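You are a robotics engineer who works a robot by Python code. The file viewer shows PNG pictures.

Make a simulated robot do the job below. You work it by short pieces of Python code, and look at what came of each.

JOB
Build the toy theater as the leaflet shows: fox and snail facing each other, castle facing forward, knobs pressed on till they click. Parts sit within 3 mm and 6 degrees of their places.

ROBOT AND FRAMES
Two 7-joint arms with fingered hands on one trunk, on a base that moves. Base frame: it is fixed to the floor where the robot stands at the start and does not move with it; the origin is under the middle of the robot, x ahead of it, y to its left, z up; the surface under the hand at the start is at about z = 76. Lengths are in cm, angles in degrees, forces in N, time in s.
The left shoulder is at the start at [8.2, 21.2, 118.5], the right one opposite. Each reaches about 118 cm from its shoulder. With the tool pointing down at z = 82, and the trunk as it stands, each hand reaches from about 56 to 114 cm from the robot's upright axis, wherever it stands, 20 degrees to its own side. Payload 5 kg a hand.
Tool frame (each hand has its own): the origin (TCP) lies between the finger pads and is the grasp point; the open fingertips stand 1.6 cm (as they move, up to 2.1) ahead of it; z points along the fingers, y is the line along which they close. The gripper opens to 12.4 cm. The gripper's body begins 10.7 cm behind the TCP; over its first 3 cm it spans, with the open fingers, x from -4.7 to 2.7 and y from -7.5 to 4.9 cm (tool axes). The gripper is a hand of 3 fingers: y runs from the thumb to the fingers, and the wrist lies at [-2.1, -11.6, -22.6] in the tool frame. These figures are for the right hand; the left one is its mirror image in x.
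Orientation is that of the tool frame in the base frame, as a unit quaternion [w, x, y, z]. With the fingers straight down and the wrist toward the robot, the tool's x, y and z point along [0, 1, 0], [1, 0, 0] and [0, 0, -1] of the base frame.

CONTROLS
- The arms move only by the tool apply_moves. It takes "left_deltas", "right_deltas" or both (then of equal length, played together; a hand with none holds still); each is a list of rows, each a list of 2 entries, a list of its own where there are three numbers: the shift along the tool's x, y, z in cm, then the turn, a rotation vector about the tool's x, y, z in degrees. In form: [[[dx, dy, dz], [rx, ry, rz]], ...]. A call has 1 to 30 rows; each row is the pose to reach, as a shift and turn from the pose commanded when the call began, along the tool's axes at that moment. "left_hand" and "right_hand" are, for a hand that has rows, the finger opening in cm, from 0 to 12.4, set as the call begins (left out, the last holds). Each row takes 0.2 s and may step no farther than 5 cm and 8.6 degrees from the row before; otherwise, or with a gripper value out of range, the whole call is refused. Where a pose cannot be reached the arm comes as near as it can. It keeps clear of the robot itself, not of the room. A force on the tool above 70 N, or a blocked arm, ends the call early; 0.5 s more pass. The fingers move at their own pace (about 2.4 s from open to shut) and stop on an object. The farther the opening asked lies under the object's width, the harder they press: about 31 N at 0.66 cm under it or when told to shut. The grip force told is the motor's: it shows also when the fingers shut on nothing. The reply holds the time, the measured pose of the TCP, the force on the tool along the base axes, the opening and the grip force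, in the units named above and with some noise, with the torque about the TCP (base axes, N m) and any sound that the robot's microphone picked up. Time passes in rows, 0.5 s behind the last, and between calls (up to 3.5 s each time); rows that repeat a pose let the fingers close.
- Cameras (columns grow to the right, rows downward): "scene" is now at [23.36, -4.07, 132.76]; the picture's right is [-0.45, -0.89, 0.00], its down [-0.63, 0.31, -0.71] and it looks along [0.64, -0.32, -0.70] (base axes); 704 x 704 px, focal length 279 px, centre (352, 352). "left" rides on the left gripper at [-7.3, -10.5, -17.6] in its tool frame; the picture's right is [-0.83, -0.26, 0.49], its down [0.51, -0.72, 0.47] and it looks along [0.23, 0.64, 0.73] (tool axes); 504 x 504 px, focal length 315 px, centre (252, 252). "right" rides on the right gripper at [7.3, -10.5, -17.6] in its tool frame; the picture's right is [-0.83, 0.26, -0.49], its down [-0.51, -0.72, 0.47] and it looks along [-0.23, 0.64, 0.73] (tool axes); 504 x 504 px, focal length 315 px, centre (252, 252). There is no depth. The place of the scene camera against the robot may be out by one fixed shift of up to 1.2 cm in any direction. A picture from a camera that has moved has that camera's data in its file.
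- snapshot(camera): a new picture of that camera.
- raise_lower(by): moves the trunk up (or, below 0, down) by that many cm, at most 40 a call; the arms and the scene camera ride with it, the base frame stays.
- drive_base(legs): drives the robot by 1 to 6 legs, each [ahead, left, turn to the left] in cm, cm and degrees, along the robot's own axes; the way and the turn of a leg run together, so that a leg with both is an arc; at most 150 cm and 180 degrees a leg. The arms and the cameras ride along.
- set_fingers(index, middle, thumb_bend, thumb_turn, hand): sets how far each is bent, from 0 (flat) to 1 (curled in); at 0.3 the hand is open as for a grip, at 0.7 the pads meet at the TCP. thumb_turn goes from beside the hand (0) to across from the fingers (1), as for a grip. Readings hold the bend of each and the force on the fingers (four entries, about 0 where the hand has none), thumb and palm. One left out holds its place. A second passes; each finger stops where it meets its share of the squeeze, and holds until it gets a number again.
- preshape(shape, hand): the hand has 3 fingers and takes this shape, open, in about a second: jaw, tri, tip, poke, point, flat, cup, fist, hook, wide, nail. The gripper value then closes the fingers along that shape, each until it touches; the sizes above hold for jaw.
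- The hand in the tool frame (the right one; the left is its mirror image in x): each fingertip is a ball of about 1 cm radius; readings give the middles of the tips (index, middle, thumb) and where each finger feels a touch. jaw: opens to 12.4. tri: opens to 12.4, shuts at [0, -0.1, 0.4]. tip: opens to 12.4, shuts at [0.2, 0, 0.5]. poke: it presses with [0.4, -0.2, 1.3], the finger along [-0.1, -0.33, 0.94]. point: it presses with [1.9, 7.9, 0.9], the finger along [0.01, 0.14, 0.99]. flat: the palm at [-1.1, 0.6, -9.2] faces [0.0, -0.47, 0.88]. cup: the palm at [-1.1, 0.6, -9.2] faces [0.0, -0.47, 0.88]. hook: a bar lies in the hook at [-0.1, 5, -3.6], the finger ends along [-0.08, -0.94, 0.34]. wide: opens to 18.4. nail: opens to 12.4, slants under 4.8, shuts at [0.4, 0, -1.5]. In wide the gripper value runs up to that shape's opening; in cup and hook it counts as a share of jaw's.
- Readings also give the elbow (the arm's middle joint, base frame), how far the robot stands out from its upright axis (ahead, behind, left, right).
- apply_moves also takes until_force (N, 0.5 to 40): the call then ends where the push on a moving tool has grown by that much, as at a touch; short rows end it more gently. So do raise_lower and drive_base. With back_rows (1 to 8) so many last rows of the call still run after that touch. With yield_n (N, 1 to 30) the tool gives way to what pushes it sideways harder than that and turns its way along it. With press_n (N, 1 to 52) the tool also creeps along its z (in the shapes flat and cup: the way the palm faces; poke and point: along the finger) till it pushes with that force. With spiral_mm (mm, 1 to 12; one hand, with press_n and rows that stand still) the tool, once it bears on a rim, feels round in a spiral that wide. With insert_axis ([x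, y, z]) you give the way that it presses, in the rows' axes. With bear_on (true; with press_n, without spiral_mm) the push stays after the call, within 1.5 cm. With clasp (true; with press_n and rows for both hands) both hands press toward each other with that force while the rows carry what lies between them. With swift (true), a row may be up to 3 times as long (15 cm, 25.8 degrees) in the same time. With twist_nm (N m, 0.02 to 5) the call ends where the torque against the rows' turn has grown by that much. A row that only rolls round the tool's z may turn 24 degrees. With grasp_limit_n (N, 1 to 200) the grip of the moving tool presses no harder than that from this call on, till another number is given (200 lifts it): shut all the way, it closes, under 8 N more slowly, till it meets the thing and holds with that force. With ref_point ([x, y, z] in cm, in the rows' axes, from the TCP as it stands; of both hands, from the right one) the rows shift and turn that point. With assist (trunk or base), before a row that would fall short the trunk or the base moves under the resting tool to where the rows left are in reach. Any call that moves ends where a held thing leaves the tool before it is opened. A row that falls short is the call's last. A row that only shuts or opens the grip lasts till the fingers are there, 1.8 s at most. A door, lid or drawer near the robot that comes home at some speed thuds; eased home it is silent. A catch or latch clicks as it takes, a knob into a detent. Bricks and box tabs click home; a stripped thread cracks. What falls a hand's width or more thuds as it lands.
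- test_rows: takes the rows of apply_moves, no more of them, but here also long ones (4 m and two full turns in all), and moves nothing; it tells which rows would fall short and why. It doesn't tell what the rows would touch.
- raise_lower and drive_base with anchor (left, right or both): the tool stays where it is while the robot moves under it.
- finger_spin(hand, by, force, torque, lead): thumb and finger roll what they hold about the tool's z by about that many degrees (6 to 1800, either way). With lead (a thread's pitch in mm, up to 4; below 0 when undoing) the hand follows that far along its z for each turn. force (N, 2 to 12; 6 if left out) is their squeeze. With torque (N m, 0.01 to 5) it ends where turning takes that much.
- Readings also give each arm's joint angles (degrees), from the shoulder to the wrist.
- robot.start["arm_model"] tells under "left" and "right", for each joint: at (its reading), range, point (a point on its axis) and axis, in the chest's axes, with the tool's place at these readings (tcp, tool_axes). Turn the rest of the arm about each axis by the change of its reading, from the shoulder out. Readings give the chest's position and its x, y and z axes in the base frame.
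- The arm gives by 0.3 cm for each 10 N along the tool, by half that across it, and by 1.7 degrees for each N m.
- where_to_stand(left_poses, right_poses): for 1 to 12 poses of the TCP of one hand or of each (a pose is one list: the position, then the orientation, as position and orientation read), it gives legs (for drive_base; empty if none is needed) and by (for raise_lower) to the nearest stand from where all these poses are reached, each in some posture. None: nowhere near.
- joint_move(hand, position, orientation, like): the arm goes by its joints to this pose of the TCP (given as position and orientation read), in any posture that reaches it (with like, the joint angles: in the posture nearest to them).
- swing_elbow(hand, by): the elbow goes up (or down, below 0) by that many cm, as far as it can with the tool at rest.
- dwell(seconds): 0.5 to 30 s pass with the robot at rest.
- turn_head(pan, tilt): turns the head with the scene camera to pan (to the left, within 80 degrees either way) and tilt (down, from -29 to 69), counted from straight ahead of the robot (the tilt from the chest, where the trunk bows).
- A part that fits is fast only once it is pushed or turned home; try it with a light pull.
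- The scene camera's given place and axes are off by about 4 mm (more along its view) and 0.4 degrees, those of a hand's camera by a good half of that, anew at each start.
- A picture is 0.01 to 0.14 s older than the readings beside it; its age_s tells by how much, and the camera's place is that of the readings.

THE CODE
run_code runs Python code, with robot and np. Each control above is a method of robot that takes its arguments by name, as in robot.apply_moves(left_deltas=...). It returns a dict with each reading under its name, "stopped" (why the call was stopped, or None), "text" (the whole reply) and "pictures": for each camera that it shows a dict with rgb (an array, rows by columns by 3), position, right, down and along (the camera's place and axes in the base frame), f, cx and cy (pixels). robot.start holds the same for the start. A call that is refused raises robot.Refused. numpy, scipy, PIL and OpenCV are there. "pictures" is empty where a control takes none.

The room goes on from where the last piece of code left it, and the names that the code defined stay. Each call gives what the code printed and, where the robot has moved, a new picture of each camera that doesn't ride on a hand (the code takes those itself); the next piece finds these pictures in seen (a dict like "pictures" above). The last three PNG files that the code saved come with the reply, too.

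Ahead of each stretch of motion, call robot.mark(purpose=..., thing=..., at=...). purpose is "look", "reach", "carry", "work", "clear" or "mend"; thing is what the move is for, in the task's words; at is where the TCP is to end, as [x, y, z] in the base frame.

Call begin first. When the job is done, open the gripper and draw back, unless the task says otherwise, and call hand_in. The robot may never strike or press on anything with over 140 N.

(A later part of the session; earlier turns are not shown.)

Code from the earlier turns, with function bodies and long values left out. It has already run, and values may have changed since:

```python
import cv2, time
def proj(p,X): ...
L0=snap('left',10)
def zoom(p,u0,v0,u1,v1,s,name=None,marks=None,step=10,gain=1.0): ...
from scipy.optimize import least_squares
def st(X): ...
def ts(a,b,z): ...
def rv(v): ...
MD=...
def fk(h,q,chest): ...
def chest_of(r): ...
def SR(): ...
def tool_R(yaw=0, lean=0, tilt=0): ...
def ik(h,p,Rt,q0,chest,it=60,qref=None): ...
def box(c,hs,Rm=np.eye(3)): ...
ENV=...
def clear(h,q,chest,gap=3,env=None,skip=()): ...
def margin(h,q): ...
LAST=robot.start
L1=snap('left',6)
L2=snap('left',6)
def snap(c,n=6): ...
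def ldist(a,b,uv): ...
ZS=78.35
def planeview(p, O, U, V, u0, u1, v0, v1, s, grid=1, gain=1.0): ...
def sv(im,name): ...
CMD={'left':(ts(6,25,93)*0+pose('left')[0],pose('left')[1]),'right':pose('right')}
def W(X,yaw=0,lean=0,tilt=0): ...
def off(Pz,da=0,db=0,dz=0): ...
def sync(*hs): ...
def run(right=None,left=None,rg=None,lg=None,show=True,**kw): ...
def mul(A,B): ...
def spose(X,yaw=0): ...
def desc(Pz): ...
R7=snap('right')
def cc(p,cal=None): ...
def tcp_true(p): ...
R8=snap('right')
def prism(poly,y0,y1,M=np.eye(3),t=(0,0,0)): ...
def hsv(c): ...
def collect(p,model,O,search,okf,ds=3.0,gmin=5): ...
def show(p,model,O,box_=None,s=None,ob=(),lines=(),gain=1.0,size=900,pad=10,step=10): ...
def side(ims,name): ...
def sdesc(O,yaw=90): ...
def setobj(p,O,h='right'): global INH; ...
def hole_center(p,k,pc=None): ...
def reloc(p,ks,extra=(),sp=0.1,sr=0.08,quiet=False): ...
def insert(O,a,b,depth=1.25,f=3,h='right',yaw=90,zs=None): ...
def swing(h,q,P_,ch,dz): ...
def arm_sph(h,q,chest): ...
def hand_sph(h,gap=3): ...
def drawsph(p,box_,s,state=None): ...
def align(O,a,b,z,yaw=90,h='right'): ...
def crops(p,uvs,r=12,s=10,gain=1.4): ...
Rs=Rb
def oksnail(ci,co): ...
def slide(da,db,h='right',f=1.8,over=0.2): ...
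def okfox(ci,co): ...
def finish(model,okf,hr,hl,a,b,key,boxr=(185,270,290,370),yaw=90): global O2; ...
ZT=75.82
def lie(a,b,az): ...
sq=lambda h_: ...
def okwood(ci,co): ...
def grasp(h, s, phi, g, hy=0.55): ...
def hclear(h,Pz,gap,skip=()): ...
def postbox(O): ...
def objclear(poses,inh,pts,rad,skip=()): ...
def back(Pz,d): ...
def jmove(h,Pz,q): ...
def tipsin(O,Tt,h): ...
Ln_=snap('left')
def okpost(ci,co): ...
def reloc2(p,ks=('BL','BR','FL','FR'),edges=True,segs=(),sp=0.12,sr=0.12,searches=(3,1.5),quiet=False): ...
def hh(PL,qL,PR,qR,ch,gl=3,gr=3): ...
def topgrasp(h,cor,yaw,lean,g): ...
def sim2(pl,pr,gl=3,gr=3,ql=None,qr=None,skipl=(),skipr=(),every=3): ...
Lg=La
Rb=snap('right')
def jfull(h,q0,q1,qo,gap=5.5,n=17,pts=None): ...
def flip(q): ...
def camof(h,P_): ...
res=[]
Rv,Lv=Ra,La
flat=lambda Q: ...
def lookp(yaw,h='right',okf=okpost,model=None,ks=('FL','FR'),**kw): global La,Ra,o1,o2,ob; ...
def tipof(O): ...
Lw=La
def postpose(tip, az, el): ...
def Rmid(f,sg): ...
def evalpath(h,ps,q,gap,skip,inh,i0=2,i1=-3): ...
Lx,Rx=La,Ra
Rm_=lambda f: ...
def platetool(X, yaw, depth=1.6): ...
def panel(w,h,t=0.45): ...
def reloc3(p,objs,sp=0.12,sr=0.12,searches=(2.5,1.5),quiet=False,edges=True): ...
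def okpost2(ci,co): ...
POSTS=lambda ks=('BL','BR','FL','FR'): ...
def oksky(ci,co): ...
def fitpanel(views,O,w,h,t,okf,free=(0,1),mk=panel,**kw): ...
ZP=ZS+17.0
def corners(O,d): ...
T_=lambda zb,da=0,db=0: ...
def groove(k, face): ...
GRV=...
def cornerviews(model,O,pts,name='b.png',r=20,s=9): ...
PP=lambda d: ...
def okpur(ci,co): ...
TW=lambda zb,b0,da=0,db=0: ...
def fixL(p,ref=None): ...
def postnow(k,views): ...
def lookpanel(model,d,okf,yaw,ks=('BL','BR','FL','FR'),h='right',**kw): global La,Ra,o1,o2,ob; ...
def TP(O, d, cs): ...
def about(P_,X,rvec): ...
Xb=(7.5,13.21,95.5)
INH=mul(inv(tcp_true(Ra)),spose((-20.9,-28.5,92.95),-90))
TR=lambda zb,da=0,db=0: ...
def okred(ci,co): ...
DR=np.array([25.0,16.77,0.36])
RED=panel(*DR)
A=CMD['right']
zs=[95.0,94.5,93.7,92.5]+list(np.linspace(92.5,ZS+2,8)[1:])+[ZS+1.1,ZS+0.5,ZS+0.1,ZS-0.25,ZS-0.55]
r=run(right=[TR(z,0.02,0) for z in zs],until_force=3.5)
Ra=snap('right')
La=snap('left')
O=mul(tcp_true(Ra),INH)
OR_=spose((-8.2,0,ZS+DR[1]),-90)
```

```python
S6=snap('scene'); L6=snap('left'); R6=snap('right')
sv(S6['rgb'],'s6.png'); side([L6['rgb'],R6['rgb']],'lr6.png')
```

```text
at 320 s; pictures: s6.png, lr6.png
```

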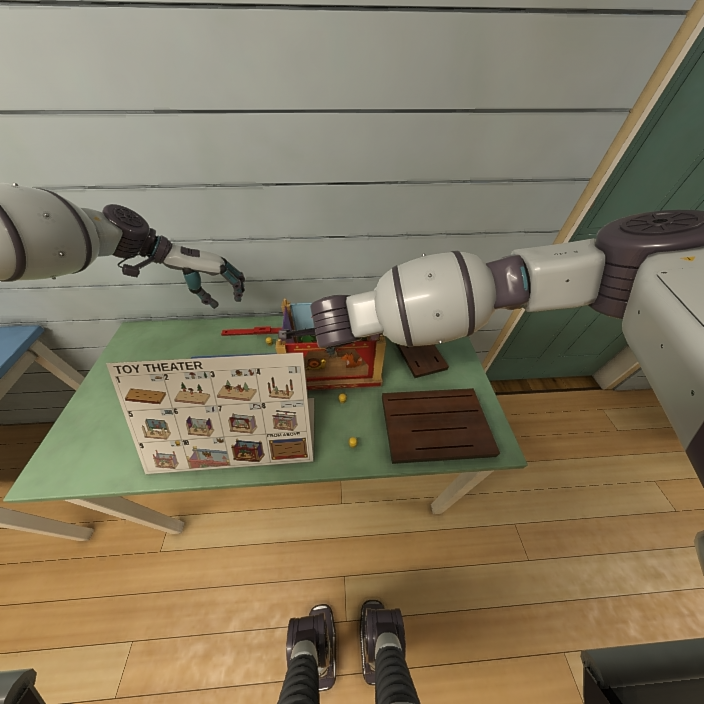

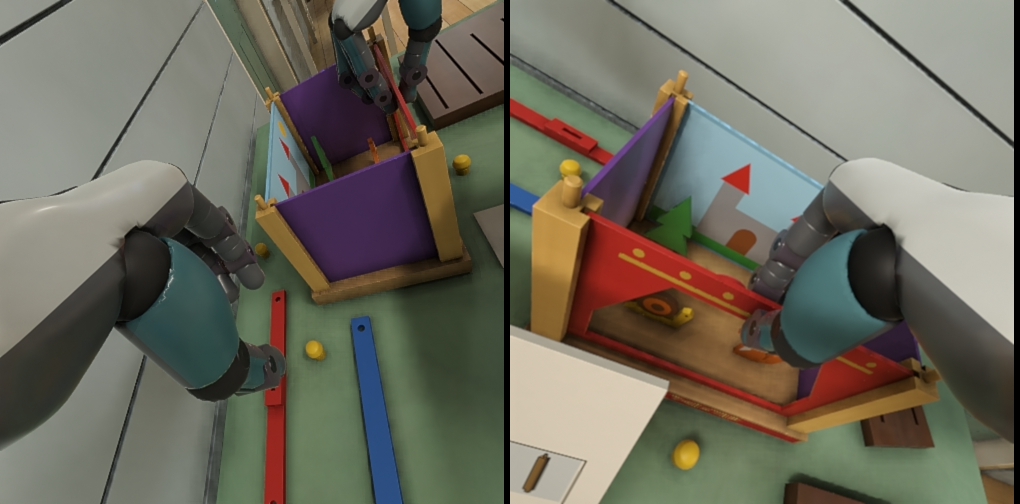

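```python
vs=[(k,v) for k,v in list(globals().items()) if isinstance(v,dict) and 'rgb' in v]
for k,v in vs:
    try:
        pc=cc(v) if 'cam' in v else v
        def vis(X):
            uv=proj(pc,ts(*X)); d=(ts(*X)-pc['position'])@pc['along']
            return round(d) if d>0 and 0<uv[0]<v['rgb'].shape[1] and 0<uv[1]<v['rgb'].shape[0] else None
        print(k,v.get('cam'),st(pc['position']).round(0),'adj' in v,'blueN',vis((4.2,19.9,76.4)),'blueF',vis((4.2,46,76.4)),'redN',vis((16.8,12.4,76.4)),'redC',vis((16.8,25.6,76.4)),'redF',vis((16.8,38.8,76.4)))
    except Exception as e: print(k,e)
reloc3(L6,POSTS()); 
side([zoom(L6,230,280,420,504,4,step=20,gain=1.3),zoom(R6,0,80,130,230,5,step=20,gain=1.3)],'z.png')
```

```text
p right [-43. -24. 119.] True blueN 61 blueF None redN 70 redC 70 redF None
S0 scene [-68.   8. 133.] False blueN 88 blueF 85 redN 98 redC 97 redF 95
L0 left [-24.  17. 121.] True blueN 49 blueF 60 redN 53 redC 59 redF 64
R0 right [-43. -24. 119.] True blueN 61 blueF None redN 70 redC 70 redF None
S0c None [-67.   7. 133.] False blueN 88 blueF 85 redN 98 redC 96 redF 94
S1 scene [-75.   5. 150.] False blueN 106 blueF 103 redN 116 redC 114 redF 112
L1 left [-24.  17. 136.] True blueN 60 blueF 71 redN 64 redC 69 redF 75
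R1 right [-43. -24. 134.] True blueN 72 blueF 71 redN 81 redC 81 redF 80
S2 scene [-58.  -1. 150.] False blueN 95 blueF 94 redN 103 redC 103 redF 102
L2 left [ -5.  -8. 136.] True blueN 56 blueF 62 redN 63 redC 66 redF 69
R2 right [-35. -42. 134.] False blueN None blueF None redN None redC None redF None
L3 left [ -5.  32. 111.] True blueN 35 blueF None redN 45 redC 38 redF None
R3 right [-11. -24. 126.] True blueN None blueF None redN None redC None redF None
R4 right [ 18. -12. 104.] True blueN None blueF None redN None redC None redF None
L4 left [ -5.  32. 111.] False blueN 35 blueF None redN 45 redC 38 redF None
S4 scene [-58.  -1. 150.] False blueN 95 blueF 94 redN 103 redC 103 redF 102
R5 right [ 18. -12. 100.] False blueN None blueF None redN None redC None redF None
L5 left [ -5.  32. 111.] False blueN 35 blueF None redN 45 redC 38 redF None
R6 right [-20.   8. 111.] False blueN 36 blueF None redN 47 redC 44 redF None
L6 left [ -5.  39. 116.] False blueN 42 blueF None redN 52 redC 44 redF None
R7 right [-10.   7. 102.] True blueN None blueF None redN 35 redC 31 redF None
L7 left [ -5.  32. 111.] True blueN 35 blueF None redN 45 redC 38 redF 32
R8 right [-10.   7. 101.] True blueN 24 blueF None redN 34 redC 31 redF None
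L8 left [ -5.  32. 111.] True blueN 35 blueF None redN 45 redC 38 redF None
R9 right [-10.   7. 102.] True blueN None blueF None redN 35 redC 32 redF None
L9 left [ -5.  32. 111.] True blueN 35 blueF None redN 45 redC 38 redF 32
R10 right [-11.   7. 101.] True blueN None blueF None redN 35 redC 32 redF None
L10 left [ -5.  32. 111.] True blueN 35 blueF None redN 45 redC 38 redF 32
R11 right [-11.   7. 101.] True blueN None blueF None redN 35 redC 32 redF None
L11 left [ -5.  32. 111.] True blueN 35 blueF None redN 45 redC 38 redF 32
R12 right [-12.   7. 100.] True blueN None blueF None redN 34 redC 31 redF None
L12 left [ -5.  32. 111.] True blueN 35 blueF None redN 45 redC 38 redF 32
R13 right [ 11. -14.  99.] False blueN None blueF None redN None redC None redF None
L13 left [ -5.  32. 111.] True blueN 35 blueF None redN 45 redC 38 redF 32
Ra right [-20.   8. 111.] True blueN 37 blueF None redN 47 redC 44 redF None
La left [ -5.  39. 116.] True blueN 42 blueF None redN 52 redC 44 redF None
Rb right [ -8. -40. 118.] True blueN 66 blueF 90 redN 63 redC 75 redF 88
Lb left [ -5.  32. 111.] True blueN 35 blueF None redN 45 redC 38 redF 32
Sx scene [-58.  -1. 150.] False blueN 95 blueF 94 redN 103 redC 103 redF 102
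Sxc None [-57.  -2. 149.] False blueN 94 blueF 93 redN 103 redC 102 redF 102
Rs right [  2. -45.  98.] True blueN 60 blueF 78 redN 56 redC 65 redF 74
Ls left [ -5.  32. 111.] False blueN 35 blueF None redN 45 redC 38 redF None
Rp right [ -8. -55.  98.] False blueN 70 blueF 88 redN 69 redC 78 redF 88
Lp left [ -5.  32. 111.] True blueN 35 blueF None redN 45 redC 38 redF None
S5 scene [-58.  -1. 150.] False blueN 95 blueF 94 redN 103 redC 103 redF 102
Rn right [ -8. -55.  98.] False blueN 70 blueF 88 redN 69 redC 78 redF 88
Ln_ left [ -5.  32. 111.] True blueN 35 blueF None redN 45 redC 38 redF 32
Sa scene [-57.  -2. 150.] True blueN 95 blueF 94 redN 103 redC 103 redF 102
Lg left [ 3. -9. 99.] True blueN None blueF None redN 30 redC 33 redF None
Rv right [-31. -12. 116.] True blueN 61 blueF 72 redN 64 redC 70 redF 75
Lv left [  8.  34. 101.] True blueN 22 blueF None redN None redC None redF None
Lw left [ 1. 33. 91.] True blueN None blueF None redN None redC None redF None
pcR right [-31. -13. 116.] True blueN 61 blueF 73 redN 64 redC 70 redF 76
Lx left [ -5.  39. 116.] True blueN 41 blueF None redN 52 redC 43 redF None
Rx right [-44. -21.  95.] True blueN 60 blueF 77 redN 61 redC 70 redF 78
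Rk right [-27. -21. 113.] True blueN None blueF None redN 47 redC None redF None
Lk left [ -5.  39. 116.] True blueN 41 blueF None redN 52 redC 43 redF None
S6 scene [-58.  -1. 150.] False blueN 95 blueF 94 redN 104 redC 103 redF 103
reloc3 left n 16 102 [-0.24  0.1  -0.04] [-0.06 -0.31  0.06] rms 0.22
at 320 s; pictures: z.png
```

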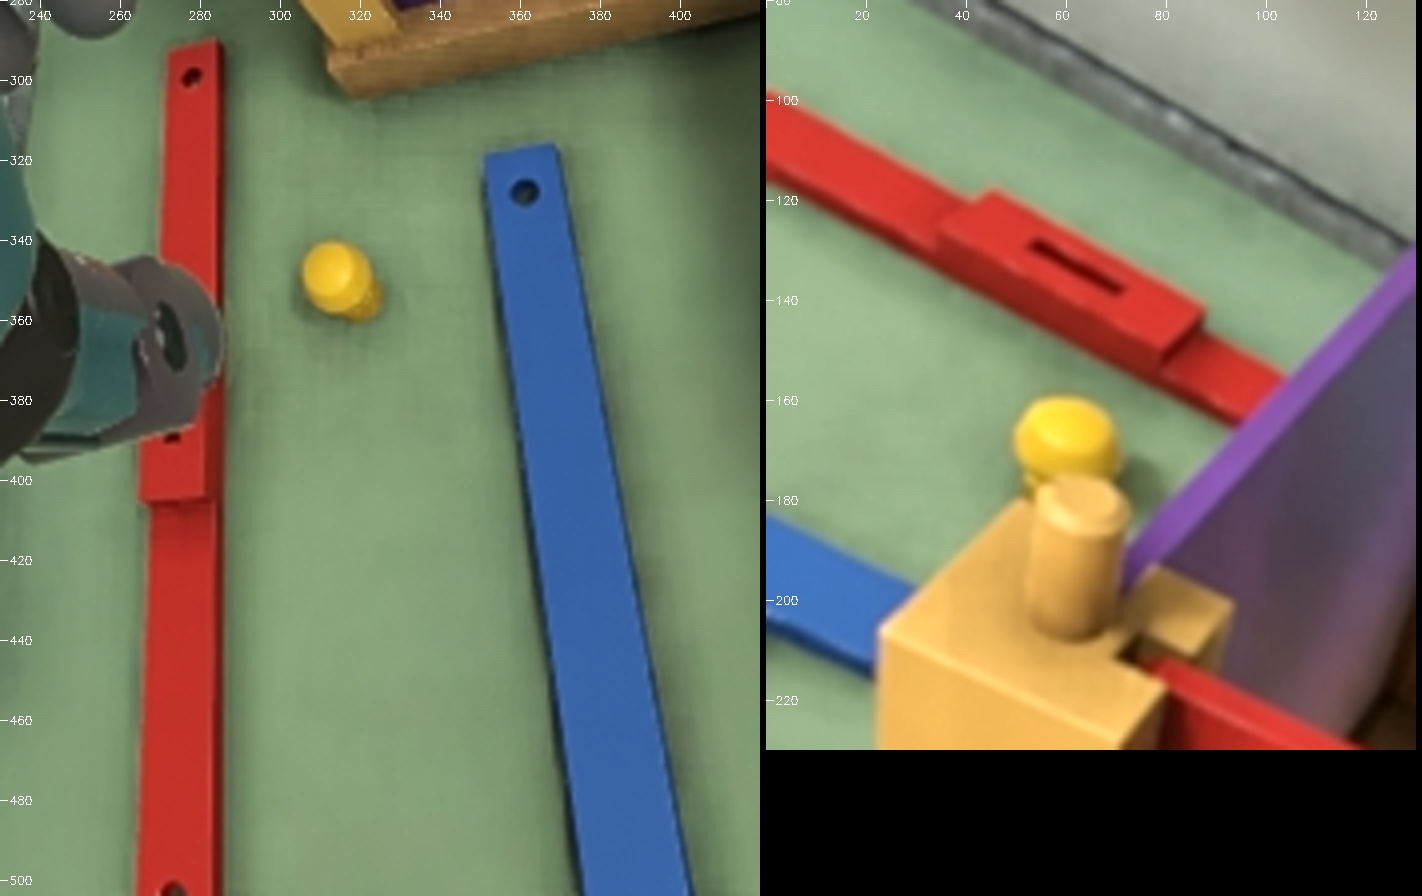

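```python
reloc3(R6,POSTS(('BL','FL','FR')))
side([Lv['rgb'],Ln_['rgb'],R7['rgb']],'z.png')
side([Lg['rgb'],Lw['rgb'],Rx['rgb']],'z2.png')
```

```text
reloc3 right n 4 86 [-0.2   0.03  0.01] [-0.19 -0.22  0.13] rms 0.18
at 320 s; pictures: z.png, z2.png
```

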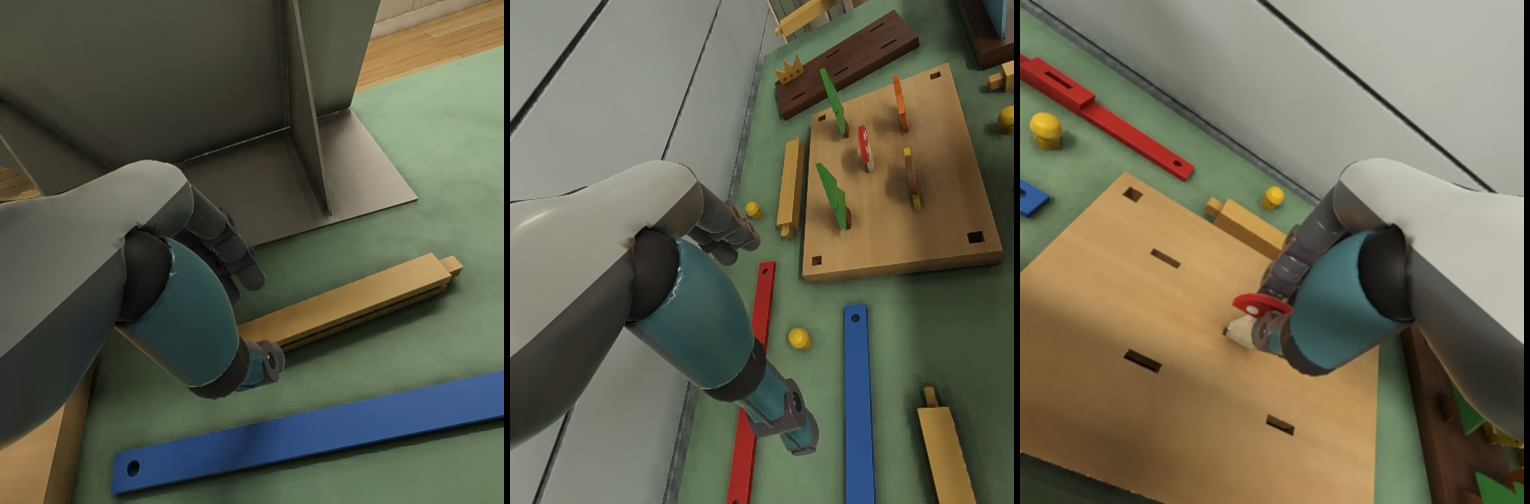

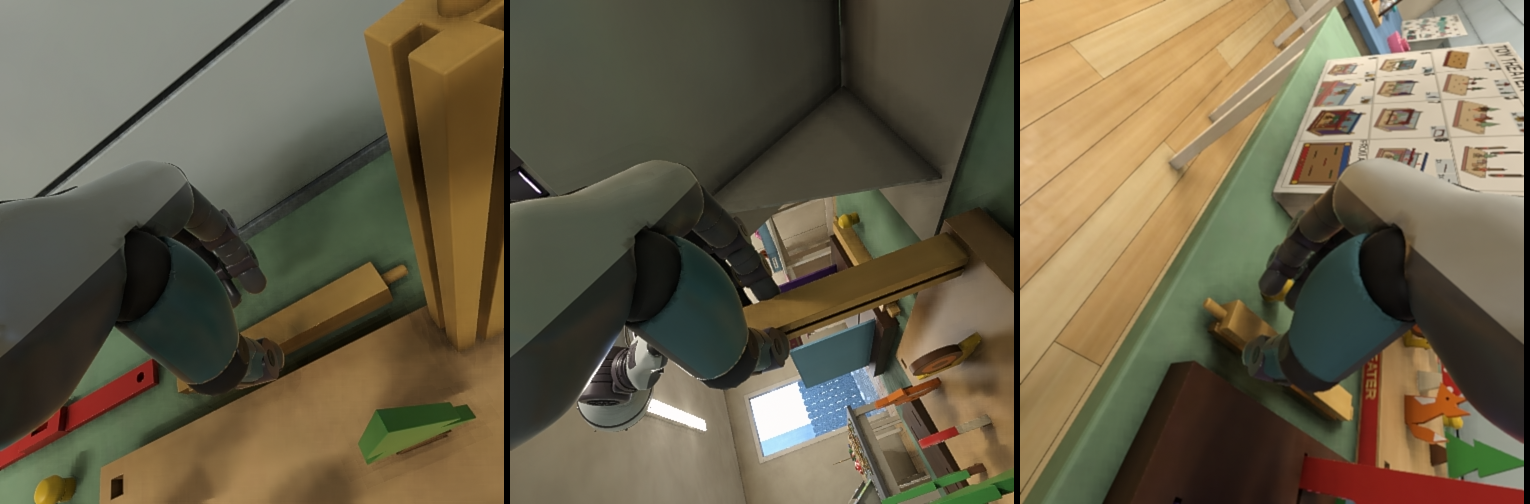

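```python
def okblue(ci,co):
    h,s,v=hsv(ci); ho,so_,vo=hsv(co); return 205<h<235 and s>0.5 and v>0.12 and not (165<ho<240 and so_>0.3) and not (so_<0.2 and vo<0.45)
def okred2(ci,co):
    h,s,v=hsv(ci); ho,so_,vo=hsv(co); return (h<12 or h>350) and s>0.55 and v>0.2 and not ((ho<12 or ho>345) and so_>0.5) and not (165<ho<215 and so_>0.3 and vo<0.55) and vo>0.15
# beam frame: x along the length (+b), y across (-a), z up from the underside
def beam(L,w,t,bl=None,bh=None):
    m=[prism([(-L/2,0),(L/2,0),(L/2,t),(-L/2,t)],-w/2,w/2)]
    if bl: m.append(prism([(-bl/2,0),(bl/2,0),(bl/2,bh),(-bl/2,bh)],-w/2,w/2))
    return m
def fitbeam(views,okf,x0,sig,searches=(4,2.5,1.5)):
    # x: a,b,z,yaw,L,w,t,(bl,bh)
    x=np.array(x0,float); pcs={id(p):cc(p) for p in views}
    def mk(x): return beam(*x[4:]),spose(x[:3],90+x[3])
    for s in searches:
        m,O=mk(x); V=np.vstack([np.vstack([pr['V0'],pr['V1']]) for pr in m]); ob=sum([collect(p,m,O,s,okf) for p in views],[])
        ia=np.array([np.argmin(np.linalg.norm(V-o[1],axis=1)) for o in ob]); ib=np.array([np.argmin(np.linalg.norm(V-o[2],axis=1)) for o in ob])
        G=[(pcs[id(p)],np.array([i for i,o in enumerate(ob) if o[0] is p])) for p in views if any(o[0] is p for o in ob)]
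        UV=np.array([o[3] for o in ob]); w=np.array([o[4] for o in ob])
        def res(x):
            m,O=mk(x); V=np.vstack([np.vstack([pr['V0'],pr['V1']]) for pr in m])@O[1].T+O[0]
            r=np.concatenate([ldist(proj(pc,V[ia[I]]),proj(pc,V[ib[I]]),UV[I])*w[I]/0.4 for pc,I in G])
            return np.r_[np.sign(r)*np.sqrt(2*np.log1p(r*r/2)),(x-x0)/sig]
        so=least_squares(res,x); x=so.x
    print('n',[len(g[1]) for g in G],'rms',round(0.4*np.std(so.fun[:len(ob)]),2),'x',x,'sd',np.sqrt(np.diag(np.linalg.inv(so.jac.T@so.jac))))
    return x,mk(x),ob
xb,(mb,Ob),obb=fitbeam([Lv,Ln_,L6,R7,R6,Rb,Rs],okblue,[4.2,33.1,ZT,0,29.5,2.4,0.6],[.5,.5,.03,2,.5,.3,.3])
xr,(mr,Or),obr=fitbeam([Ln_,L6,R7,R6,Lg,Rb,Rs],okred2,[16.8,25.65,ZT,0,29.5,2.4,0.6,7,1.6],[.5,.5,.03,2,.5,.3,.3,1,.5])
side([show(Lv,mb,Ob,(100,420,260,504),5,obb),show(L6,mb,Ob,(330,300,420,400),7,obb)],'z.png')
side([show(R6,mr,Or,(0,90,120,180),6,obr),show(R7,mr,Or,(0,45,185,190),4,obr)],'z2.png')
```

```text
n [109, 106, 71, 6, 37, 10] rms 0.24 x [ 4.17 33.38 75.94 -0.16 29.17  2.26  1.26] sd [0.   0.22 0.02 0.02 0.43 0.01 0.04]
n [108, 129, 154, 87, 104, 4, 28] rms 0.23 x [16.83 25.79 75.77 -0.22 29.81  2.45  0.6   5.93  1.42] sd [0.01 0.02 0.01 0.02 0.06 0.02 0.02 0.04 0.02]
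at 320 s; pictures: z.png, z2.png
```

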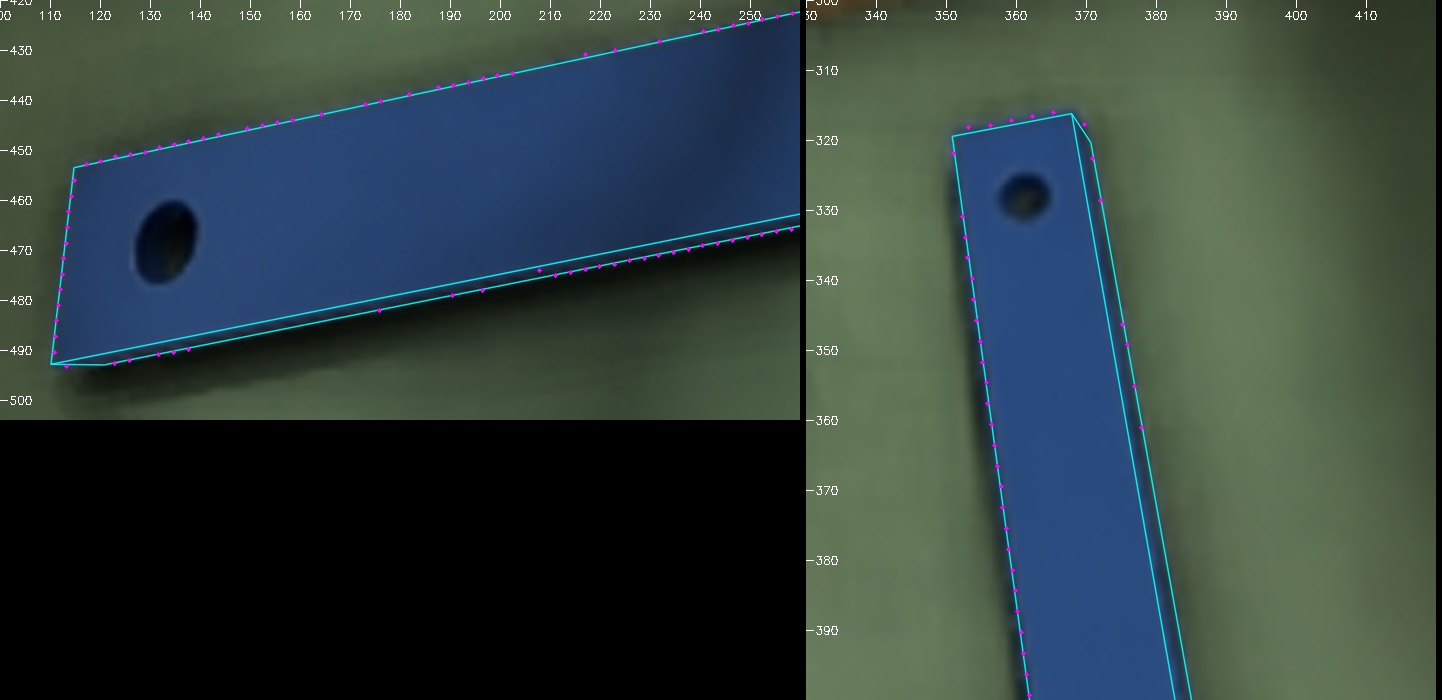

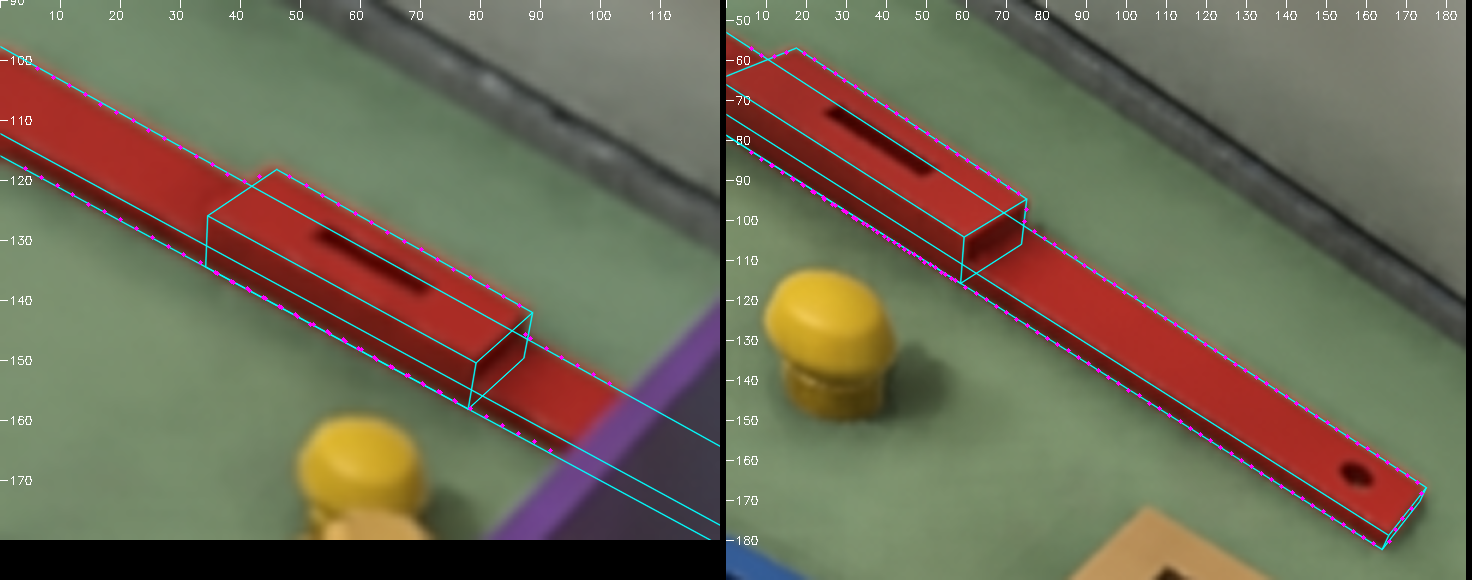

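```python
xb,(mb,Ob),obb=fitbeam([Ln_,L6,R7,R6,R8,Rb,Rs,L0,L1,L2,Rv],okblue,[4.2,33.1,ZT,0,29.6,2.4,0.6],[.5,.5,.03,2,.1,.02,.3])
side([show(R8,mb,Ob,(0,160,60,240),9,obb),show(R6,mb,Ob,(0,170,50,230),10,obb),show(Ln_,mb,Ob,(320,295,380,375),8,obb)],'z.png')
side([show(Rs,mb,Ob,None,None,obb,size=600),show(Rv,mb,Ob,None,None,obb,size=600)],'z2.png')
```

```text
n [121, 101, 10, 9, 9, 38, 10, 81, 86, 36, 16] rms 0.34 x [ 4.37 33.14 75.92 -0.11 29.65  2.31  0.45] sd [0.01 0.03 0.03 0.03 0.06 0.01 0.03]
at 320 s; pictures: z.png, z2.png
```

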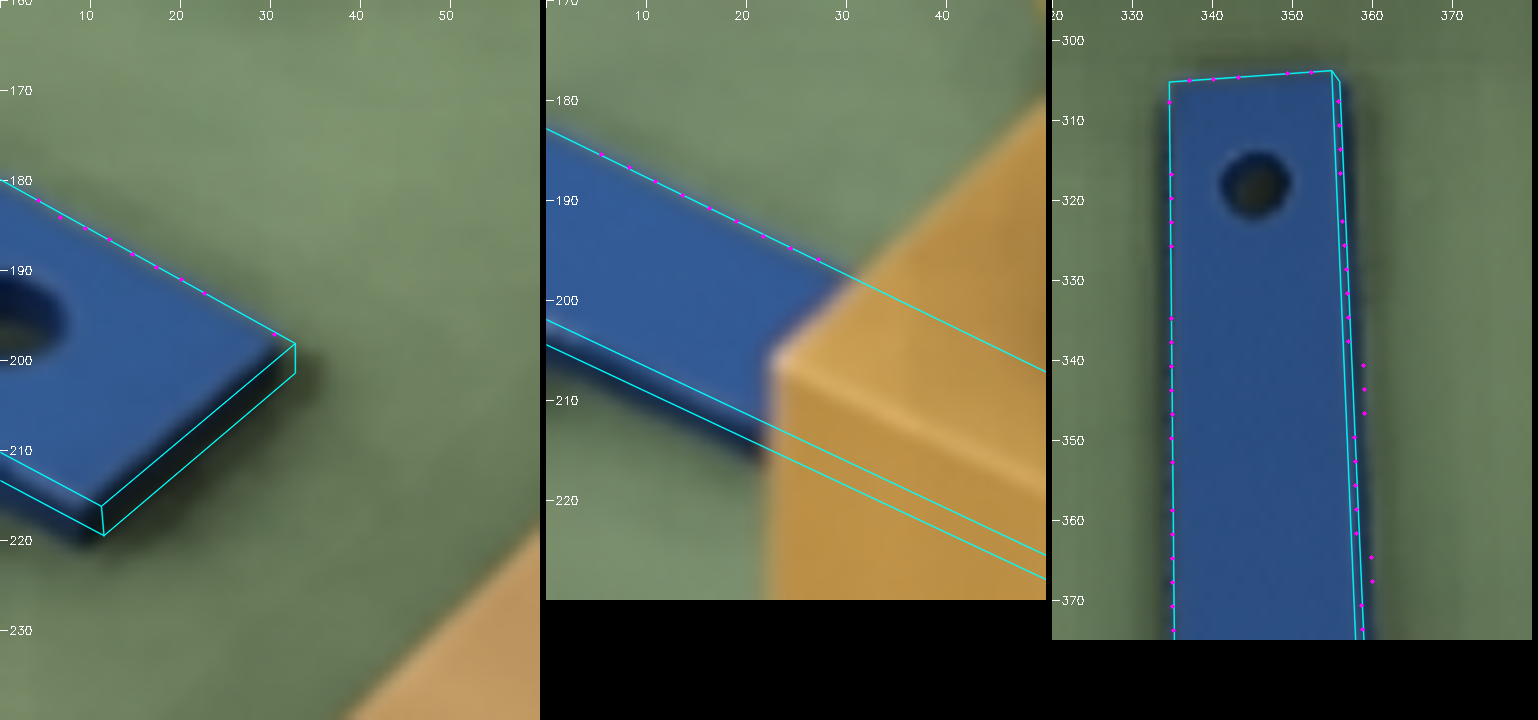

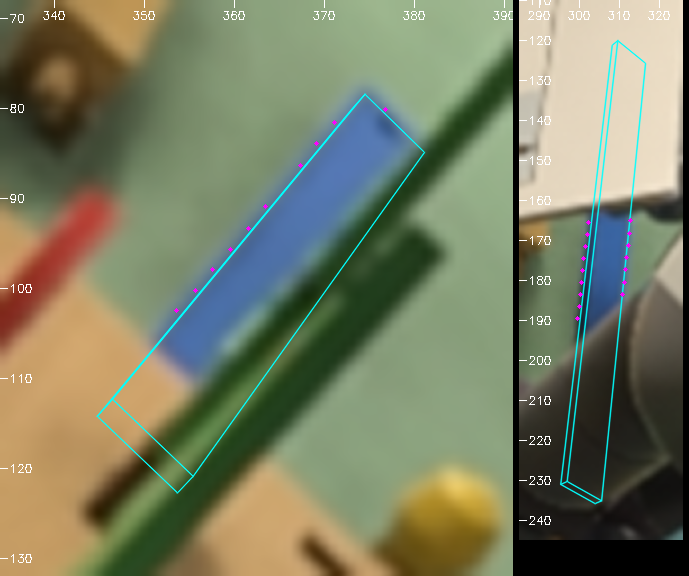

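```python
ch=chest_of(LAST); sync()
ENV['pros']=box([-8.2,0,87.06],[0.25,12.5,8.4]); ENV['redb']=box([16.83,25.79,76.1],[1.2,14.8,0.3]); ENV['blue']=box([4.3,33.2,76.1],[1.2,14.8,0.3])
for k in ('tl','tr','mush','snail','fox'): pass
qL=np.array(LAST['left_joint angles'],float); print(MD['left']['rng'].T)
p_,R_,pts,axs=fk('left',qL,ch); print('shoulder',st(pts[1]),'elbow',st(pts[3]),'wrist',st(pts[5]),np.linalg.norm(pts[3]-pts[1]),np.linalg.norm(pts[5]-pts[3]))
def allsol(h,P_,gap=3,skip=(),n=60,seed=0):
    rng=np.random.default_rng(seed); lo,hi=MD[h]['rng'][:,0],MD[h]['rng'][:,1]; out=[]
    for i in range(n):
        q,e=ik(h,P_[0],P_[1],lo+(hi-lo)*rng.uniform(.1,.9,7),ch,it=80)
        if e<0.05 and margin(h,q)>4: out.append((round(st(fk(h,q,ch)[2][3])[2]),np.round(q),round(margin(h,q)),clear(h,q,ch,gap,skip=skip)))
    return sorted(out,key=lambda o:o[0])
for nm,P_ in (('red',W((16.83,26.2,77.7),0,0)),('blue0',W((4.3,33.2,76.2))),('blue180',W((4.3,33.2,76.2),180))):
    print(nm)
    for o in allsol('left',P_,skip=('table','blue','redb')): 
        if o[1][0]>40: print('  ',o)
```

```text
[[ -66.  -23. -147.    2. -164. -115. -172.]
 [ 170.  147.  147.  144.  164.  115.  172.]]
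shoulder [-70.32  20.69 135.01] elbow [-35.53  53.54 138.42] wrist [  3.95  43.67 120.9 ] 47.971512935098 44.305400578770936
red
   (99, array([ 51.,   4.,   4.,  59.,   4., -59.,  -6.]), 27, [(2.2, 'pBL'), (-3.0, 'leaflet')])
   (99, array([ 52.,  -2.,  16.,  59.,  -3., -60., -14.]), 21, [(2.2, 'pBL'), (-3.2, 'leaflet')])
   (100, array([ 51.,  13., -13.,  59.,  15., -58.,   5.]), 36, [(2.2, 'pBL'), (-3.3, 'leaflet')])
   (100, array([ 52.,  -3.,  17.,  59.,  -4., -60., -15.]), 20, [(2.2, 'pBL'), (-3.2, 'leaflet')])
   (100, array([ 54.,  -7.,  25.,  59.,  -9., -59., -20.]), 16, [(2.2, 'pBL'), (-3.3, 'leaflet')])
   (102, array([ 54.,  19., -25.,  59.,  22., -56.,  13.]), 42, [(2.2, 'pBL'), (-3.6, 'leaflet')])
   (102, array([ 57., -12.,  37.,  59., -16., -58., -28.]), 11, [(2.2, 'pBL'), (-3.5, 'leaflet')])
   (106, array([ 60.,  27., -46.,  59.,  33., -51.,  24.]), 50, [(2.2, 'pBL'), (-3.8, 'leaflet')])
   (106, array([ 63., -18.,  55.,  59., 154.,  54., 141.]), 5, [(2.2, 'pBL'), (-3.5, 'leaflet')])
   (107, array([  61.,   28.,  -50.,   59., -145.,   50., -153.]), 19, [(2.2, 'pBL'), (-3.6, 'leaflet')])
   (109, array([  64.,   30.,  -57.,   59., -142.,   48., -150.]), 22, [(2.2, 'pBL'), (-3.1, 'leaflet')])
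   (110, array([ 66.,  31., -62.,  59.,  40., -46.,  33.]), 54, [(2.2, 'pBL'), (-2.6, 'leaflet')])
   (118, array([ 81.,  34., -93.,  59.,  52., -36.,  47.]), 54, [(2.2, 'pBL'), (1.1, 'leaflet')])
   (119, array([ 82.,  33., -97.,  59.,  54., -35.,  48.]), 50, [(2.2, 'pBL'), (1.6, 'leaflet')])
   (120, array([  83.,   33.,  -98.,   59., -126.,   35., -131.]), 38, [(2.2, 'pBL'), (1.8, 'leaflet')])
   (120, array([ 83.,  33., -98.,  59.,  54., -35.,  49.]), 49, [(2.2, 'pBL'), (1.9, 'leaflet')])
   (121, array([  86.,   33., -104.,   59., -124.,   33., -129.]), 40, [(2.2, 'pBL'), (2.6, 'leaflet')])
   (121, array([  85.,   33., -102.,   59.,   56.,  -33.,   51.]), 45, [(2.2, 'pBL'), (2.4, 'leaflet')])
   (124, array([  92.,   31., -117.,   59., -119.,   28., -123.]), 30, [(2.2, 'pBL'), (4.4, 'leaflet')])
   (125, array([  93.,   30., -120.,   59.,   62.,  -26.,   59.]), 27, [(2.2, 'pBL'), (4.9, 'leaflet')])
   (125, array([  93.,   31., -119.,   59.,   61.,  -27.,   59.]), 28, [(2.2, 'pBL'), (4.8, 'leaflet')])
   (126, array([  94.,   30., -123.,   59.,   63.,  -25.,   61.]), 24, [(2.2, 'pBL'), (5.3, 'leaflet')])
   (128, array([ 98., -16., 133.,  59., 120.,  28., 101.]), 7, [(2.2, 'pBL'), (7.5, 'leaflet')])
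   (129, array([ 100.,   25., -138.,   59.,   67.,  -19.,   69.]), 9, [(2.2, 'pBL'), (7.2, 'leaflet')])
blue0
   (94, array([ 41.,  -9.,  31.,  82.,  -3., -68., -31.]), 14, [(7.9, 'kA'), (-7.6, 'leaflet')])
   (101, array([ 41.,  36., -31.,  82.,  29., -56.,  23.]), 59, [(7.9, 'kA'), (-5.5, 'leaflet')])
   (102, array([ 41.,  37., -33.,  82.,  30., -55.,  25.]), 60, [(7.9, 'kA'), (-5.5, 'leaflet')])
   (104, array([ 44.,  41., -40.,  82.,  32., -53.,  29.]), 62, [(7.9, 'kA'), (-5.3, 'leaflet')])
   (106, array([  49.,   44.,  -48.,   82., -146.,   50., -146.]), 18, [(7.9, 'kA'), (-5.2, 'leaflet')])
   (117, array([ 71.,  50., -86.,  82.,  39., -40.,  55.]), 61, [(7.9, 'kA'), (-4.7, 'leaflet')])
   (119, array([ 75.,  51., -92.,  82.,  39., -38.,  58.]), 55, [(7.9, 'kA'), (-4.3, 'leaflet')])
   (120, array([  77.,   50.,  -95.,   82., -141.,   37., -120.]), 23, [(7.9, 'kA'), (-4.0, 'leaflet')])
   (121, array([ 80.,  50., -99.,  82.,  39., -36.,  63.]), 48, [(7.9, 'kA'), (-3.7, 'leaflet')])
   (122, array([  83.,   50., -104.,   82.,   39.,  -34.,   66.]), 43, [(7.9, 'kA'), (-3.2, 'leaflet')])
   (122, array([  83.,   50., -103.,   82.,   39.,  -35.,   65.]), 44, [(7.9, 'kA'), (-3.3, 'leaflet')])
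   (124, array([  87.,   49., -110.,   82., -141.,   33., -111.]), 23, [(7.9, 'kA'), (-2.6, 'leaflet')])
   (125, array([  90.,   48., -115.,   82.,   39.,  -31.,   73.]), 32, [(7.9, 'kA'), (-2.1, 'leaflet')])
   (126, array([  91.,   48., -116.,   82., -141.,   31., -106.]), 23, [(7.9, 'kA'), (-1.9, 'leaflet')])
   (128, array([  96.,   46., -126.,   82.,   37.,  -28.,   82.]), 21, [(7.9, 'kA'), (-0.8, 'leaflet')])
   (128, array([  95.,   46., -125.,   82.,   37.,  -28.,   80.]), 22, [(7.9, 'kA'), (-1.0, 'leaflet')])
   (130, array([ 101.,  -17.,  135.,   82.,  -39.,  -41., -107.]), 6, [(7.9, 'kA'), (1.7, 'leaflet')])
   (130, array([ 100.,   44., -133.,   82.,   35.,  -26.,   88.]), 14, [(7.9, 'kA'), (-0.0, 'leaflet')])
   (133, array([105., -13., 143.,  82., 141.,  37.,  66.]), 4, [(7.9, 'kA'), (2.7, 'leaflet')])
blue180
at 320 s; pictures: none, as the robot has not moved
```

```python
print({k:LAST[k] for k in ('trunk travel left (down, up)','robot x, y, heading','stands out','chest position','chest axes','head pan, tilt')})
x_,y_,h_=LAST['robot x, y, heading']; RP=np.array([x_,y_,0.]); print(st(RP))
def chmove(ch,da,db,dyaw):
    Rm=rv([0,0,dyaw]); return (RP+Rm@(ch[0]-RP)+SR()@np.array([da,db,0.]),Rm@ch[1])
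PBl=W((4.3,33.4,76.0))
for sh in [(0,0,0),(6,0,0),(10,0,0),(14,0,0),(6,0,-20),(8,6,-20),(8,12,-20),(0,15,0),(0,25,-20),(8,-10,0)]:
    c2=chmove(ch,*sh); q,e=ik('left',*PBl,[83,50,-104,82,39,-34,66],c2); o=[]
    for dz in range(12):
        if margin('left',q)<8: break
        o.append((round(st(fk('left',q,c2)[2][3])[2]),round(q[2]),round(q[5]),clear('left',q,c2,3,skip=('table','blue'))[1][0])); q=swing('left',q,PBl,c2,3)
    print(sh,o)
```

```text
{'trunk travel left (down, up)': [-53.2, 3.1], 'robot x, y, heading': [15.72, -10.25, -16.3], 'stands out': [84.5, 26.0, 63.1, 51.1], 'chest position': [16.71, -10.69, 135.49], 'chest axes': [[0.9315, -0.2732, -0.2401], [0.2815, 0.9596, 0.0], [0.2304, -0.0676, 0.9708]], 'head pan, tilt': [-4.1, 49.9]}
[-73.35  -0.34   0.  ]
(0, 0, 0) [(122, -104, -34, -3.3), (125, -115, -31, -2.2), (128, -125, -28, -1.1), (131, -136, -24, 0.2)]
(6, 0, 0) [(122, -103, -37, -3.4), (125, -114, -35, -2.2), (128, -124, -32, -1.0), (131, -135, -30, 0.4)]
(10, 0, 0) [(123, -103, -39, -3.2), (126, -115, -37, -1.9), (129, -127, -35, -0.5), (132, -137, -33, 0.9)]
(14, 0, 0) [(123, -103, -41, -3.0), (126, -115, -39, -1.7), (129, -128, -37, -0.2), (132, -139, -36, 1.3)]
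(6, 0, -20) [(128, -102, -35, -1.0), (131, -128, -33, 0.4)]
(8, 6, -20) [(126, -101, -43, -0.8), (129, -123, -41, 0.5)]
(8, 12, -20) [(125, -100, -49, -0.9), (127, -118, -47, 0.5), (130, -133, -45, 1.9)]
(0, 15, 0) [(119, -101, -46, -4.1), (122, -110, -43, -2.9), (125, -118, -40, -1.6), (128, -126, -38, -0.4), (131, -135, -34, 0.9)]
(0, 25, -20) [(120, -98, -54, -1.9), (123, -109, -52, -0.7), (126, -120, -49, 0.6), (129, -130, -47, 1.9)]
(8, -10, 0) [(125, -106, -29, -2.5), (128, -120, -26, -1.4), (131, -133, -23, -0.1)]
at 320 s; pictures: none, as the robot has not moved
```

```python
ch0=chest_of(LAST)
def scan(h,P_,c2,q0,gap=3,skip=(),dzs=(-6,-3,0,3,6)):
    q,e=ik(h,P_[0],P_[1],q0,c2,it=150)
    if e>0.05: print('   no reach',round(e,1)); return
    for dz in dzs:
        q2=swing(h,q,P_,c2,dz); print('   ',round(st(fk(h,q2,c2)[2][3])[2]),np.round(q2),round(margin(h,q2)),clear(h,q2,c2,gap,skip=skip))
    return q
for sh in [(10,0,0),(12,4,0)]:
    c2=chmove(ch0,*sh); print(sh)
    print(' blue grasp'); scan('left',W((4.3,33.2,76),180),c2,[90,40,-100,45,0,90,0],skip=('table','blue'),dzs=(-4,0,4))
    print(' blue place'); scan('left',W((8.2,0,96),180),c2,[90,20,-100,45,0,90,0],skip=('sky',),dzs=(-4,0,4))
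    print(' red grasp R'); scan('right',W((16.83,25.8,77.6)),c2,[90,0,-110,45,50,-50,100],skip=('table','redb'),dzs=(-4,0,4))
    print(' red place R'); scan('right',W((-8.2,0,97.4)),c2,LAST['right_joint angles'],skip=('pros',),dzs=(-4,0,4))
print(desc(Lv['tcp']))
```

```text
(10, 0, 0)
 blue grasp
    123 [  90.   31. -117.   54.  -66.   90.   19.] 25 [(7.1, 'redb'), (5.8, 'wall')]
    127 [  97.   26. -136.   54.  -50.   83.   15.] 11 [(7.1, 'redb'), (6.0, 'wall')]
    129 [ 100.   23. -146.   54.  -41.   80.   11.] 1 [(7.1, 'redb'), (6.2, 'wall')]
 blue place
    134 [ 105.    7. -119.   55.  -46.   95.   40.] 20 [(4.8, 'wall'), (1.2, 'wall')]
    138 [ 111.    4. -133.   55.  -34.   91.   34.] 14 [(4.8, 'wall'), (1.4, 'wall')]
    141 [ 115.   -1. -146.   55.  -21.   88.   28.] 1 [(4.8, 'wall'), (1.6, 'wall')]
 red grasp R
    116 [  81.   -9. -102.   48.   39.  -57.   80.] 14 [(2.2, 'kA'), (2.5, 'pFL')]
    120 [  87.  -11. -116.   48.   50.  -52.   86.] 12 [(2.2, 'kA'), (3.7, 'pBL')]
    124 [  93.  -15. -130.   48.   62.  -46.   91.] 8 [(2.2, 'kA'), (4.2, 'pBL')]
 red place R
    127 [  94.   34. -101.  127.   36.  -86.   99.] 17 [(5.8, 'leaflet'), (14.0, 'leaflet')]
    131 [ 101.   33. -108.  127.   38.  -83.  103.] 17 [(5.8, 'leaflet'), (14.2, 'leaflet')]
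    135 [ 106.   31. -114.  127.   40.  -79.  108.] 17 [(5.8, 'leaflet'), (14.3, 'leaflet')]
(12, 4, 0)
 blue grasp
    124 [  92.   31. -120.   61.  -64.   87.   24.] 27 [(7.1, 'redb'), (5.6, 'wall')]
    128 [  98.   26. -136.   61.  -50.   80.   20.] 11 [(7.1, 'redb'), (5.8, 'wall')]
    130 [ 102.   22. -146.   61.  -41.   76.   16.] 1 [(7.1, 'redb'), (6.0, 'wall')]
 blue place
    135 [ 106.    5. -120.   57.  -45.   93.   43.] 22 [(4.8, 'wall'), (1.1, 'wall')]
    139 [ 111.    1. -133.   57.  -32.   89.   37.] 14 [(4.8, 'wall'), (1.3, 'wall')]
    142 [ 116.   -4. -146.   57.  -19.   86.   31.] 1 [(4.8, 'wall'), (1.5, 'wall')]
 red grasp R
    118 [  84.   -2. -106.   60.   39.  -58.   86.] 21 [(2.2, 'kA'), (3.2, 'pBL')]
    122 [  90.   -5. -117.   60.   47.  -54.   92.] 18 [(2.2, 'kA'), (3.6, 'pBL')]
    126 [  95.   -8. -129.   60.   55.  -48.   98.] 15 [(2.2, 'kA'), (4.1, 'pBL')]
 red place R
    128 [  94.   40. -102.  132.   35.  -85.   98.] 12 [(5.8, 'leaflet'), (14.0, 'leaflet')]
    132 [ 101.   39. -110.  132.   36.  -82.  103.] 12 [(5.8, 'leaflet'), (14.2, 'leaflet')]
    136 [ 107.   36. -116.  132.   38.  -79.  108.] 12 [(5.8, 'leaflet'), (14.3, 'leaflet')]
(array([-2.53, 30.87, 81.62]), array([-126.76,  111.37,   17.68]))
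at 320 s; pictures: none, as the robot has not moved
```

```python
DR=8.0; c2=chmove(ch0,DR,0,0); ch=c2
from matplotlib.path import Path as MPath
HM=MPath([(235,290),(265,210),(325,152),(390,152),(504,208),(504,458),(400,348),(335,372),(282,402),(220,385),(225,328)])
def visible(h,P_,X,others=(),m=8):
    pc=camof(h,P_); X=np.atleast_2d(X); uv=proj(pc,X); d=(X-pc['position'])@pc['along']; u2=uv.copy()
    if h=='left': u2[:,0]=504-u2[:,0]
    ok=(d>3)&(uv.min(1)>m)&(uv.max(1)<504-m)&~HM.contains_points(u2)
    for S in others:
        for i,x in enumerate(X):
            v=x-pc['position']; t=np.clip((S[:,:3]-pc['position'])@v/(v@v),0,0.97); 
            if (np.linalg.norm(pc['position']+t[:,None]*v-S[:,:3],axis=1)-S[:,3]).min()<0.3: ok[i]=False
    return ok,uv
def sph(h,q,c,g=3):
    p,Rm,_,_=fk(h,q,c); H=hand_sph(h,g); return np.vstack([np.c_[H[:,:3]@Rm.T+p,H[:,3]],arm_sph(h,q,c)])
qpb,_=ik('left',*W((8.2,0,98)),[100,25,-125,85,-128,55,-98],c2); qpr,_=ik('left',*W((-8.2,0.5,99.5),0,6),qpb,c2); print(np.round(qpb),np.round(qpr),desc(W((0,0,0),0,6)),st(W((0,0,0),0,6)[0]+W((0,0,0),0,6)[1]@[2.1,-11.6,-22.6]))
Sb,Sr=sph('left',qpb,c2),sph('left',qpr,c2)
Xb=np.array([ts(8.2,s*b,z) for s in(1,-1) for b,z in((13.2,97.6),(14.8,99),(11,99),(13.2,95.7))]); Xf=Xb+SR()@[-16.4,0,0]
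qR0=np.array(LAST['right_joint angles'],float); res=[]
for a in (-22,-16,-10,-4):
  for b in (-20,-25,-30):
    for z in (92,97,102):
      for yaw in (0,15,30,45):
        for tilt in (0,15,30):
            P_=W((a,b,z),yaw,0,-tilt)
            o1,uv1=visible('right',P_,Xb,[Sb]); o2,uv2=visible('right',P_,Xf,[Sr])
            if o1.sum()+o2.sum()<16: continue
            q,e=ik('right',*P_,qR0,c2)
            if e>0.05 or margin('right',q)<8: continue
            c=min(clear('right',q,c2,3)); d=min(hh(None,qpb,None,q,c2),hh(None,qpr,None,q,c2))
            if c[0]>3.5 and d>5: res.append((round(np.linalg.norm(camof('right',P_)['position']-ts(0,0,97))),(a,b,z,yaw,tilt),st(camof('right',P_)['position']).round(0),np.round(q),c,d))
for r_ in sorted(res,key=lambda r:r[0])[:25]: print(r_)
```

```text
Traceback (most recent call last):
  File "code195", line 2, in <module>
    from matplotlib.path import Path as MPath
ModuleNotFoundError: No module named 'matplotlib'
at 320 s; pictures: none, as the robot has not moved
```

```python
DR=8.0; c2=chmove(ch0,DR,0,0); ch=c2
HMP=np.array([(235,290),(265,210),(325,152),(390,152),(504,208),(504,458),(400,348),(335,372),(282,402),(220,385),(225,328)],np.float32)
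def visible(h,P_,X,others=(),m=8):
    pc=camof(h,P_); X=np.atleast_2d(X); uv=proj(pc,X); d=(X-pc['position'])@pc['along']; u2=uv.copy()
    if h=='left': u2[:,0]=504-u2[:,0]
    ok=(d>3)&(uv.min(1)>m)&(uv.max(1)<504-m)&np.array([cv2.pointPolygonTest(HMP,(float(u),float(v)),False)<0 for u,v in u2])
    for S in others:
        for i,x in enumerate(X):
            v=x-pc['position']; t=np.clip((S[:,:3]-pc['position'])@v/(v@v),0,0.97); 
            if (np.linalg.norm(pc['position']+t[:,None]*v-S[:,:3],axis=1)-S[:,3]).min()<0.3: ok[i]=False
    return ok,uv
def sph(h,q,c,g=3):
    p,Rm,_,_=fk(h,q,c); H=hand_sph(h,g); return np.vstack([np.c_[H[:,:3]@Rm.T+p,H[:,3]],arm_sph(h,q,c)])
qpb,_=ik('left',*W((8.2,0,98)),[100,25,-125,85,-128,55,-98],c2); qpr,_=ik('left',*W((-8.2,0.5,99.5),0,-6),qpb,c2); print(np.round(qpb),np.round(qpr),'wrist at lean -6',SR().T@(tool_R(0,-6)@[2.1,-11.6,-22.6]))
Sb,Sr=sph('left',qpb,c2),sph('left',qpr,c2)
Xb=np.array([ts(8.2,s*b,z) for s in(1,-1) for b,z in((13.2,97.6),(14.8,99),(11,99),(13.2,95.7))]); Xf=Xb+SR()@[-16.4,0,0]
qR0=np.array(LAST['right_joint angles'],float); res=[]
for a in (-22,-16,-10,-4):
  for b in (-20,-25,-30):
    for z in (92,97,102):
      for yaw in (0,15,30,45):
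        for tilt in (0,15,30):
            P_=W((a,b,z),yaw,0,-tilt)
            o1,uv1=visible('right',P_,Xb,[Sb]); o2,uv2=visible('right',P_,Xf,[Sr])
            if o1.sum()+o2.sum()<16: continue
            q,e=ik('right',*P_,qR0,c2)
            if e>0.05 or margin('right',q)<8: continue
            c=min(clear('right',q,c2,3)); d=min(hh(None,qpb,None,q,c2),hh(None,qpr,None,q,c2))
            if c[0]>3.5 and d>5: res.append((round(np.linalg.norm(camof('right',P_)['position']-ts(0,0,97))),(a,b,z,yaw,tilt),st(camof('right',P_)['position']).round(0),np.round(q),c,d))
for r_ in sorted(res,key=lambda r:r[0])[:25]: print(r_)
```

```text
[ 111.   27. -117.  102. -130.   61.  -87.] [ 111.   35. -117.  127. -140.   69.  -71.] wrist at lean -6 [-11.6    4.45  22.26]
(47, (-10, -30, 92, 45, 30), array([-28., -37., 102.]), array([ 25.,  79., -44., 117., -30.,   7.,  92.]), (11.2, 'prack'), 24.3)
(49, (-16, -30, 97, 30, 30), array([-35., -33., 107.]), array([ 101.,   91., -127.,  133.,  -40.,  -18.,  109.]), (13.2, 'pFR'), 23.8)
(53, (-22, -30, 92, 30, 30), array([-41., -33., 102.]), array([  95.,   92., -132.,  134.,  -62.,  -24.,  123.]), (10.9, 'prack'), 26.9)
at 320 s; pictures: none, as the robot has not moved
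```

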